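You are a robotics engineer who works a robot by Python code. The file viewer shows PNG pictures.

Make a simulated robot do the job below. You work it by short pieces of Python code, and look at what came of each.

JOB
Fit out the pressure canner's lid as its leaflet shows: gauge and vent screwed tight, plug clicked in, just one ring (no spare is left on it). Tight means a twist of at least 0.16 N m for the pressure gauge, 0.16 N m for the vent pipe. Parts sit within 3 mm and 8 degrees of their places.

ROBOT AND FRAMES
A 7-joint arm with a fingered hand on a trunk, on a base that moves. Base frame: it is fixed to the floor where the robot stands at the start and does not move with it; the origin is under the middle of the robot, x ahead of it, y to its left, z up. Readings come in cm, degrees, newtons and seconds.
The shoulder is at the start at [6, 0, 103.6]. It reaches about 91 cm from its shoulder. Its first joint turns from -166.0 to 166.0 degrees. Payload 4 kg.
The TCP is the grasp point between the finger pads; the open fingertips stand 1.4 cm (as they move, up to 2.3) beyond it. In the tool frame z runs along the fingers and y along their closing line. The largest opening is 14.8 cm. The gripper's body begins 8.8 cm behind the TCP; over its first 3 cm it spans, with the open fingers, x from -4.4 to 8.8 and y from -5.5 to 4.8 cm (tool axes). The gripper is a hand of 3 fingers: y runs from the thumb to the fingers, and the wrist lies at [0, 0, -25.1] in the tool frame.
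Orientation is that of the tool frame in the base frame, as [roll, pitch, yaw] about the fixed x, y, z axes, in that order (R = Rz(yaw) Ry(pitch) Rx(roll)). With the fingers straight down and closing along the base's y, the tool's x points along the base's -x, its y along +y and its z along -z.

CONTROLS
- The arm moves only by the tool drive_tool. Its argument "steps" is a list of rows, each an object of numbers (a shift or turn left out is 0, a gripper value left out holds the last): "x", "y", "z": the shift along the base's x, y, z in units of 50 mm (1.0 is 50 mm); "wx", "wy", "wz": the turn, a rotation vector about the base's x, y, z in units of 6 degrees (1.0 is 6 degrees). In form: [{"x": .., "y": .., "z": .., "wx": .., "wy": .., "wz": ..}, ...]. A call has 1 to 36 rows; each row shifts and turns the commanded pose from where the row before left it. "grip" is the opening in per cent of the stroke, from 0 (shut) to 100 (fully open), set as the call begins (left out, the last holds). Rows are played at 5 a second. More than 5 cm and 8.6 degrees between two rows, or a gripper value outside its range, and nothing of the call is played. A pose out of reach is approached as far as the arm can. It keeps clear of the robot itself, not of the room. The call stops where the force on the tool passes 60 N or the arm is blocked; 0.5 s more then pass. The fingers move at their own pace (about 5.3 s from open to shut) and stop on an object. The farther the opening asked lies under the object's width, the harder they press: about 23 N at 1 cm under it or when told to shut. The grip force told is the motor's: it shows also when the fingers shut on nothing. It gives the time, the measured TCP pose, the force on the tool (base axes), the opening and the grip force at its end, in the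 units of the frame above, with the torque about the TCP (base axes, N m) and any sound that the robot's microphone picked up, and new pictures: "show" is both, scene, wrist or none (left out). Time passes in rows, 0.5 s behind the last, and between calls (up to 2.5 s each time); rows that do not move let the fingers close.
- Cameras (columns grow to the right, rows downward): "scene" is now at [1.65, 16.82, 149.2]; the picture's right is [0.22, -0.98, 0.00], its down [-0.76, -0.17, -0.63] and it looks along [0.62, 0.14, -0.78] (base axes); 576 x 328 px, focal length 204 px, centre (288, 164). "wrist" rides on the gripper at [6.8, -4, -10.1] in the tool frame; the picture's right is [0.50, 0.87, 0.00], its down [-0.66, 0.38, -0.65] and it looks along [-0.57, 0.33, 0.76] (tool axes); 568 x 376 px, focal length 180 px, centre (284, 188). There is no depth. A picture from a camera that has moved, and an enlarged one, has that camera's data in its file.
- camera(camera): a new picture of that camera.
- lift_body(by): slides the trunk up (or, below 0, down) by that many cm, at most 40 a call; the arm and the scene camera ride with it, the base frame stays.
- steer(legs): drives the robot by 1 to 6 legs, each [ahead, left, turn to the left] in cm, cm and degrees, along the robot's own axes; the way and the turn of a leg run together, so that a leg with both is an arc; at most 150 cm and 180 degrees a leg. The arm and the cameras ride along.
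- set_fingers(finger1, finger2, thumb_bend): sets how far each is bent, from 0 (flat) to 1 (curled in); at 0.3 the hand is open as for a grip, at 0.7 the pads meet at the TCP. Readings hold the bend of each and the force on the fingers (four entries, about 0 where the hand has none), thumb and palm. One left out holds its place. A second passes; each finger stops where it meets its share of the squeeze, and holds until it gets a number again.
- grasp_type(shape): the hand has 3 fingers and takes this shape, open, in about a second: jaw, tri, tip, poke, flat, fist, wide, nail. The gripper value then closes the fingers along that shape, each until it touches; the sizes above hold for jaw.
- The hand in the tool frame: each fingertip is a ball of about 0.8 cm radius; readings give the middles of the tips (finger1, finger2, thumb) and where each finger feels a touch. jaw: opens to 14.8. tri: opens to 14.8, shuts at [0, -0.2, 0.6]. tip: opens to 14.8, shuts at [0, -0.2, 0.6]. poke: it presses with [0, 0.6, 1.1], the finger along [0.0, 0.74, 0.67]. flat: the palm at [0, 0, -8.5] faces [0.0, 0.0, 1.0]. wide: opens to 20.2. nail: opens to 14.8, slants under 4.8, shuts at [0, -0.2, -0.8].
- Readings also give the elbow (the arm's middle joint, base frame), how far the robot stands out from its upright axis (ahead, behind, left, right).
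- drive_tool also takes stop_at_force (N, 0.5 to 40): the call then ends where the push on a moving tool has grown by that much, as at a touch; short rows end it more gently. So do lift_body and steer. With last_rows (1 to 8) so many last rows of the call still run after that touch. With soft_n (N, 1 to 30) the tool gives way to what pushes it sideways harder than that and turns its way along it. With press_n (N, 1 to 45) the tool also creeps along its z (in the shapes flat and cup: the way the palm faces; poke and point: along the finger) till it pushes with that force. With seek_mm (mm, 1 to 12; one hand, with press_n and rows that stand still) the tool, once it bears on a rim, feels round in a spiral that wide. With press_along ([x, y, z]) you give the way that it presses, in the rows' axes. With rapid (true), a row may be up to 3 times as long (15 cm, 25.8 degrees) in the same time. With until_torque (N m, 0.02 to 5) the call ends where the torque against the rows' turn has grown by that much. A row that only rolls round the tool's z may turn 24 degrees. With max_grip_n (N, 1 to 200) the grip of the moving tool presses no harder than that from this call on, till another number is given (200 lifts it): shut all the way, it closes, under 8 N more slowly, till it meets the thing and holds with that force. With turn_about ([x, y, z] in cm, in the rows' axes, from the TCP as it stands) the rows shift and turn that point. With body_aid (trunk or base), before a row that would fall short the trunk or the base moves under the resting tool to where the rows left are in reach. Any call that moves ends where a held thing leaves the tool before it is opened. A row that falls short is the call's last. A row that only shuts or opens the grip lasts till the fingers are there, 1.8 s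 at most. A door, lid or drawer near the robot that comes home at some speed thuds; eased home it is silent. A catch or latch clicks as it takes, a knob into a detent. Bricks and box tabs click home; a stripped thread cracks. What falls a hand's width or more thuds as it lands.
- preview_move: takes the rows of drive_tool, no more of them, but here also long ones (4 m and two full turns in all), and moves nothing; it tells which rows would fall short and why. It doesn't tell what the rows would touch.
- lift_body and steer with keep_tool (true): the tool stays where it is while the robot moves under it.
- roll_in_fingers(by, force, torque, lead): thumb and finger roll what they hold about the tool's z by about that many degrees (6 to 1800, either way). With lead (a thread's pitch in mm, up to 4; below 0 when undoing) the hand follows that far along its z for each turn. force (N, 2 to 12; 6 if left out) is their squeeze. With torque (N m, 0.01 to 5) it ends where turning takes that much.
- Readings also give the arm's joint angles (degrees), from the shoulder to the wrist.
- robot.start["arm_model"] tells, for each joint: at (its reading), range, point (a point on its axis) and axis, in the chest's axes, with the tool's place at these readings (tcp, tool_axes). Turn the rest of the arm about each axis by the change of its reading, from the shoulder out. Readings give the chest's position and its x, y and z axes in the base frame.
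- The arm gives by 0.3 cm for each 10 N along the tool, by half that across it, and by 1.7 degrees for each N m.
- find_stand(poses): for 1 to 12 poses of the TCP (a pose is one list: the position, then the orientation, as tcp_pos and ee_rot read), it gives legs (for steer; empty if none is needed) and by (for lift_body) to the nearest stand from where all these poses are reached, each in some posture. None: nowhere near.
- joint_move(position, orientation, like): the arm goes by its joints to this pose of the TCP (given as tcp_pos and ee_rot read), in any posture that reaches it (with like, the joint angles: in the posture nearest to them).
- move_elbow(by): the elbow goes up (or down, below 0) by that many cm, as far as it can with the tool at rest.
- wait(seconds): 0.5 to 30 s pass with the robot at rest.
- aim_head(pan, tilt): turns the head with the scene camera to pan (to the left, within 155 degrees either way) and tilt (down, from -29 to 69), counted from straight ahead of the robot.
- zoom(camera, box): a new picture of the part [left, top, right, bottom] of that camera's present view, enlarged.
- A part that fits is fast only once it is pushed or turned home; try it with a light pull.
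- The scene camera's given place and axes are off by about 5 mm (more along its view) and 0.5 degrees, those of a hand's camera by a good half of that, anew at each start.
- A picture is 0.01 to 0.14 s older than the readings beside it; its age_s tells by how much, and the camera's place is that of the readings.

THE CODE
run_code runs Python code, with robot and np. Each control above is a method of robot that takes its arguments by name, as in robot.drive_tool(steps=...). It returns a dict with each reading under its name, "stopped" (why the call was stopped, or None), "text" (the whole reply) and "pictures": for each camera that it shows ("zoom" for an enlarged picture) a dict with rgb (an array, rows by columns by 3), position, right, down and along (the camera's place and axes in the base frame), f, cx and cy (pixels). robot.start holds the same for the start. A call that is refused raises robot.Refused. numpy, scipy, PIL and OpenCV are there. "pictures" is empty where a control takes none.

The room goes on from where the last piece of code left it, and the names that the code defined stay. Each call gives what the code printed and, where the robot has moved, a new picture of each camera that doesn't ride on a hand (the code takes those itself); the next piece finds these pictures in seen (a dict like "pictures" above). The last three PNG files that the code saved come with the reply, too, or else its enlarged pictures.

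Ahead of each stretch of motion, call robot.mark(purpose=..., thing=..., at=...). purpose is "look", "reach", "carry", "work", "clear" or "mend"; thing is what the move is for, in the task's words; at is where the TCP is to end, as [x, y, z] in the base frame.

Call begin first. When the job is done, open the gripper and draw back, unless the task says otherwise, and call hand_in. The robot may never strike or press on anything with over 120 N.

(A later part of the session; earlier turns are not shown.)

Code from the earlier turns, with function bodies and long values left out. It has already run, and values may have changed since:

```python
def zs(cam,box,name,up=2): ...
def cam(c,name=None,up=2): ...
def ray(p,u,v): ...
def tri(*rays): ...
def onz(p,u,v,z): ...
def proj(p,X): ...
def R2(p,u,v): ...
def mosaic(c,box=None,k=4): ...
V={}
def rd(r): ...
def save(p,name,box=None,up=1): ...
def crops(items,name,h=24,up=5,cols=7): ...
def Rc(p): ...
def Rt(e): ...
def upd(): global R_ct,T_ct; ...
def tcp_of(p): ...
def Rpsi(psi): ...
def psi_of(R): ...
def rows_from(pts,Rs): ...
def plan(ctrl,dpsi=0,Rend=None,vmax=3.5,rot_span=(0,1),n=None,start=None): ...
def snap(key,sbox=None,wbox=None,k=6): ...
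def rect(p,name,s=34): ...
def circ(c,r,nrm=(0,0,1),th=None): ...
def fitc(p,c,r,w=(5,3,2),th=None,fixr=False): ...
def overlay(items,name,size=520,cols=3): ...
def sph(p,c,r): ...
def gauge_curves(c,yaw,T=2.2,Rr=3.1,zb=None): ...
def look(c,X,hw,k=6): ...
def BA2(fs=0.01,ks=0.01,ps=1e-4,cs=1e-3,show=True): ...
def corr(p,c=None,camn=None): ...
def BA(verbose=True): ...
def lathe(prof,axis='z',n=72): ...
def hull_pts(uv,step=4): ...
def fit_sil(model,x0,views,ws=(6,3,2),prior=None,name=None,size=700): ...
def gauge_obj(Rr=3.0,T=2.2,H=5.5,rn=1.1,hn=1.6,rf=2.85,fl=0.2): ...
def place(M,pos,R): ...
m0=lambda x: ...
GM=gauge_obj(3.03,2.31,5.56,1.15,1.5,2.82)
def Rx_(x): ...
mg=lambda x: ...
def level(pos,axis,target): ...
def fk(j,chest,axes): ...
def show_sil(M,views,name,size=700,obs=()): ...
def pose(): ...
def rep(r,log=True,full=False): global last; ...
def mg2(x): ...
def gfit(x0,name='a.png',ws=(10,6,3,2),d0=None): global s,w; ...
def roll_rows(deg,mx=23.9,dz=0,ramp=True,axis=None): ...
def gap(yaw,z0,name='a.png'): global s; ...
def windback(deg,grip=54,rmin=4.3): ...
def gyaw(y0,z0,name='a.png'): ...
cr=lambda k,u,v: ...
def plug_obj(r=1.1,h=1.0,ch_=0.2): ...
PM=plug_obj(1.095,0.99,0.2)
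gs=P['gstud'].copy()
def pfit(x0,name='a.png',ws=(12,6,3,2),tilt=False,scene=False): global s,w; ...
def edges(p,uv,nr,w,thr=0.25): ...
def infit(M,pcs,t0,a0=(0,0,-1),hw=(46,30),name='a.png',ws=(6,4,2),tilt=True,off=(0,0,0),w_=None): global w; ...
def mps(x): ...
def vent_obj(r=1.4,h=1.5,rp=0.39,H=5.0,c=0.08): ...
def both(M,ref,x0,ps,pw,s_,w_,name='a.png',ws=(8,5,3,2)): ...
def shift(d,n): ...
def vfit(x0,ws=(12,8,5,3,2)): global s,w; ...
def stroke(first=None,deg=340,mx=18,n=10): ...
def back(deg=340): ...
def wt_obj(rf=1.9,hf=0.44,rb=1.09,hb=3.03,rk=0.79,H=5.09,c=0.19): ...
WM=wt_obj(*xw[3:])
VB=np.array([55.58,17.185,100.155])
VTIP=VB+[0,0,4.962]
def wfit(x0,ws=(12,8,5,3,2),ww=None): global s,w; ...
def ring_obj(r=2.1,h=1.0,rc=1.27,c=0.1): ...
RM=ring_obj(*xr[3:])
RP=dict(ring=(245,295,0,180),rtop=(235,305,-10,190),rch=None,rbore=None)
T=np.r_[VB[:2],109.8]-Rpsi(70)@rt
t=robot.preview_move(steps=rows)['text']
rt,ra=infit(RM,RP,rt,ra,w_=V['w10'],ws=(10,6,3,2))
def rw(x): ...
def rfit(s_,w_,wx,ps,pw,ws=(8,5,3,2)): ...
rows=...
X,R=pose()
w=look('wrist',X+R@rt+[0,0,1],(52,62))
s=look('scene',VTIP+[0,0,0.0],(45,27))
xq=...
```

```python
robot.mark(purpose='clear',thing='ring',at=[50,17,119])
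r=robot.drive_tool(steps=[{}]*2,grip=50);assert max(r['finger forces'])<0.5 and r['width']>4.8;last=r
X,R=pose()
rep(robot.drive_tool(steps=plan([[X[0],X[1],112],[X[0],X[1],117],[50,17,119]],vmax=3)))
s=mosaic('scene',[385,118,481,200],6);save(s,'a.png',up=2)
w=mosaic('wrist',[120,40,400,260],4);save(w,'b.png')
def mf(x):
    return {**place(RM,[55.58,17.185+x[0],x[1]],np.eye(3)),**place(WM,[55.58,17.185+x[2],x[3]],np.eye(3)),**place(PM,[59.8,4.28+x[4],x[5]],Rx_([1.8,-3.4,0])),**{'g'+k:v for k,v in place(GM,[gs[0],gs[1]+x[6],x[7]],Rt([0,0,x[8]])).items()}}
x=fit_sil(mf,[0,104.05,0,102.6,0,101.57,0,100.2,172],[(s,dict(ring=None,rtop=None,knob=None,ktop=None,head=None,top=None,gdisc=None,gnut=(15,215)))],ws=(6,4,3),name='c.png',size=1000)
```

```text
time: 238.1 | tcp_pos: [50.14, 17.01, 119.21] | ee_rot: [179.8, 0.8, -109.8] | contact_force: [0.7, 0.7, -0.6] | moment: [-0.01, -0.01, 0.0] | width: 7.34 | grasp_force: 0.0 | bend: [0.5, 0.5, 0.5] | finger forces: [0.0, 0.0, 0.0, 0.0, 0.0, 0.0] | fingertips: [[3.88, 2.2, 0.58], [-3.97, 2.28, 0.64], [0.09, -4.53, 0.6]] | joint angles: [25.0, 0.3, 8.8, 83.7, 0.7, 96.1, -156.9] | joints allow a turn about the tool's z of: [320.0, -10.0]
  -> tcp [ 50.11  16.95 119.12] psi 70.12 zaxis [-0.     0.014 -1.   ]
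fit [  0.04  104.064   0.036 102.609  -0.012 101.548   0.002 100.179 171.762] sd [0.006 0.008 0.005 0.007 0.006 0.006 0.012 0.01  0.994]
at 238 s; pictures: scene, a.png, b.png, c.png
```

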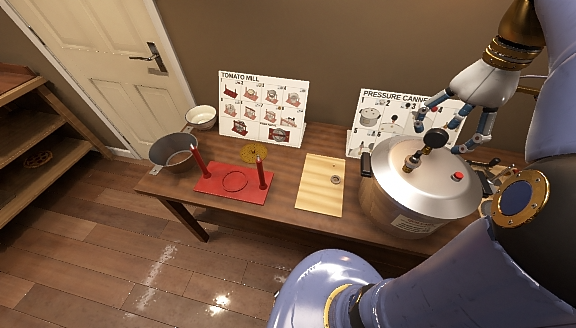

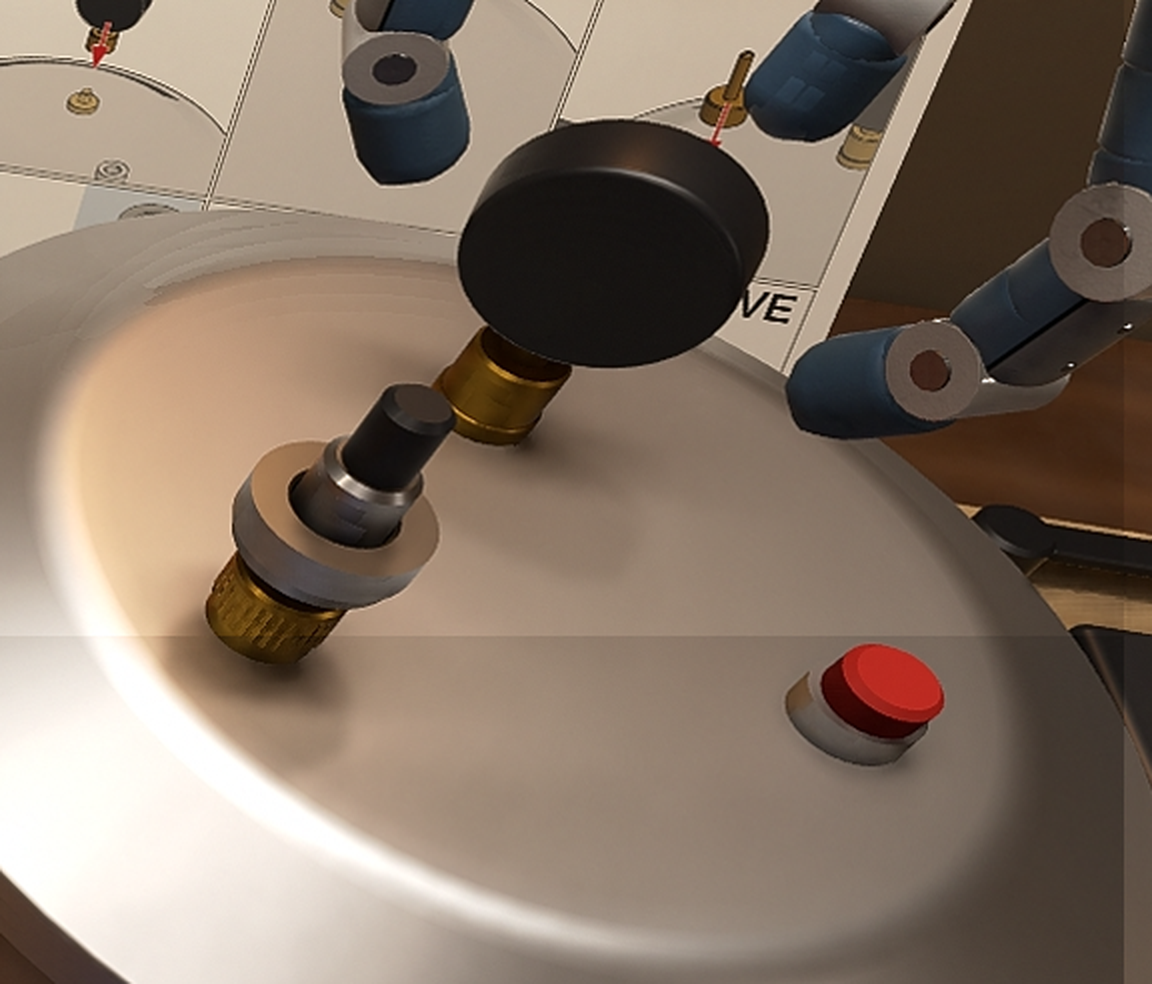

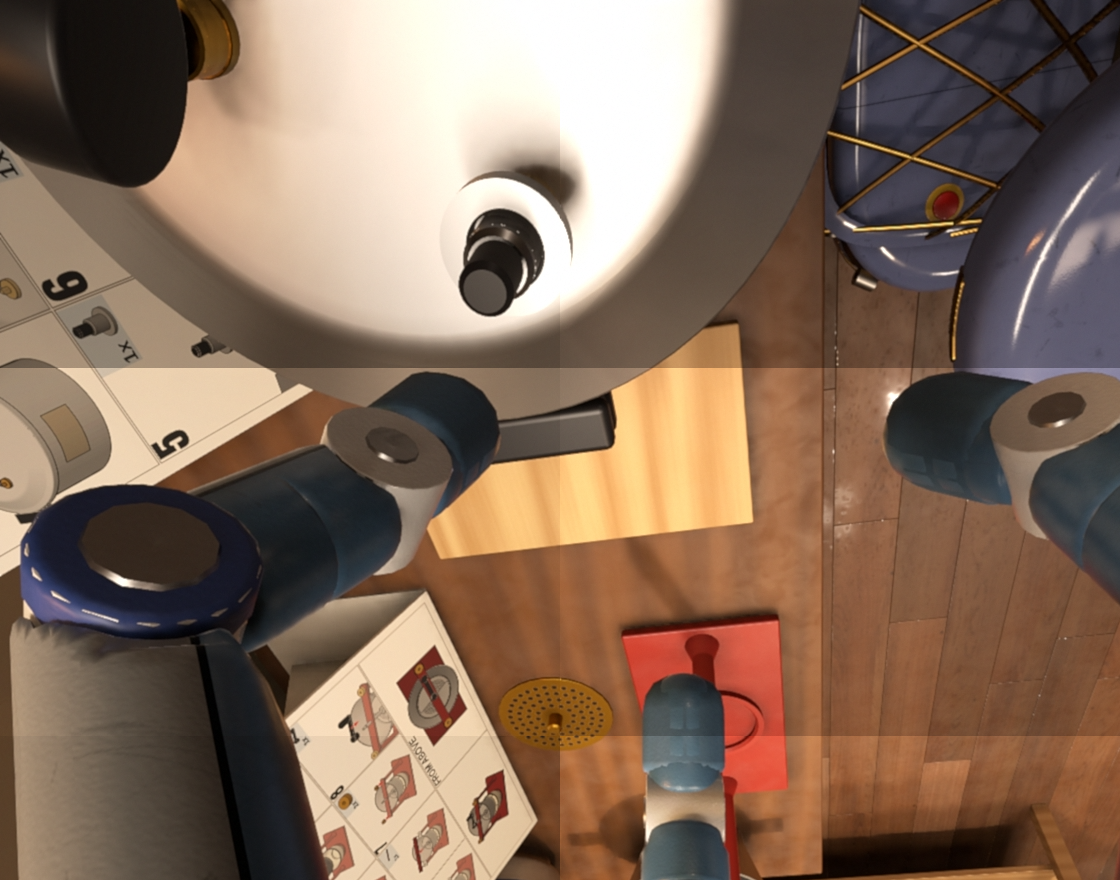

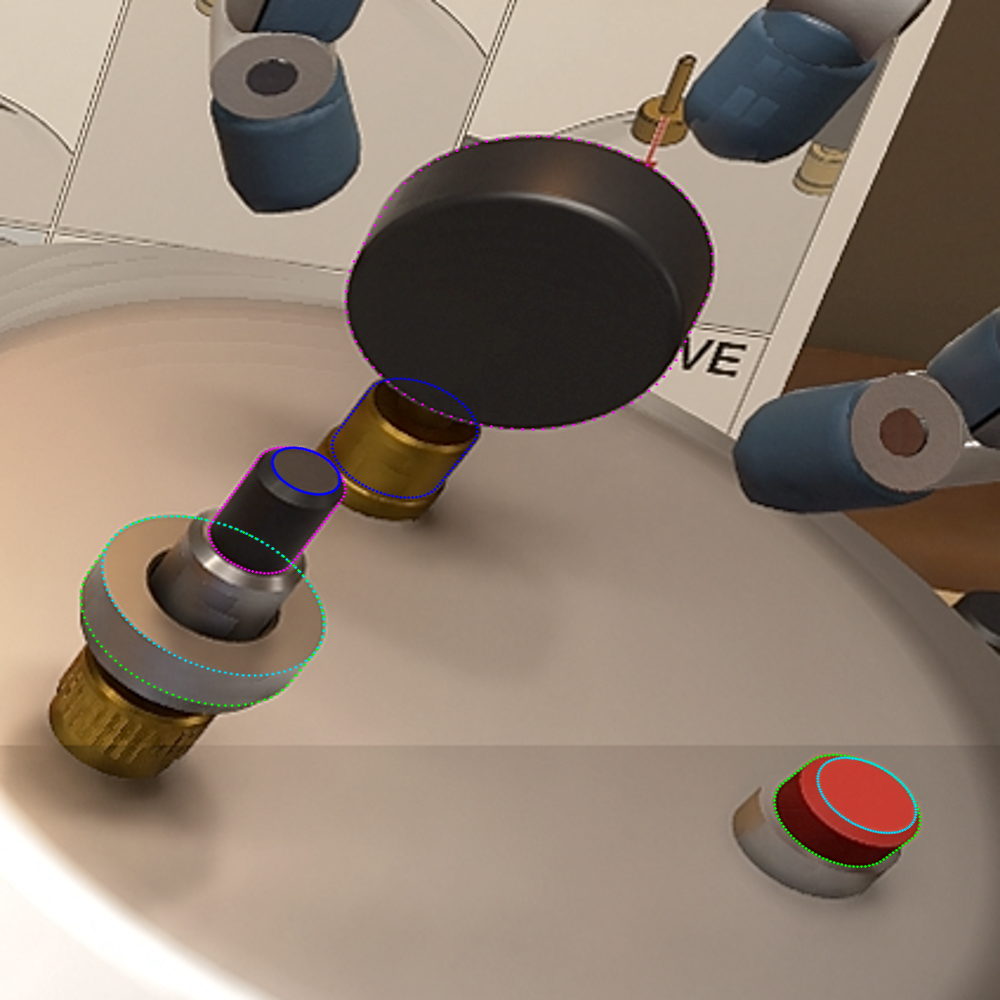

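Request:
hand_in()

```text
Handed in.
```

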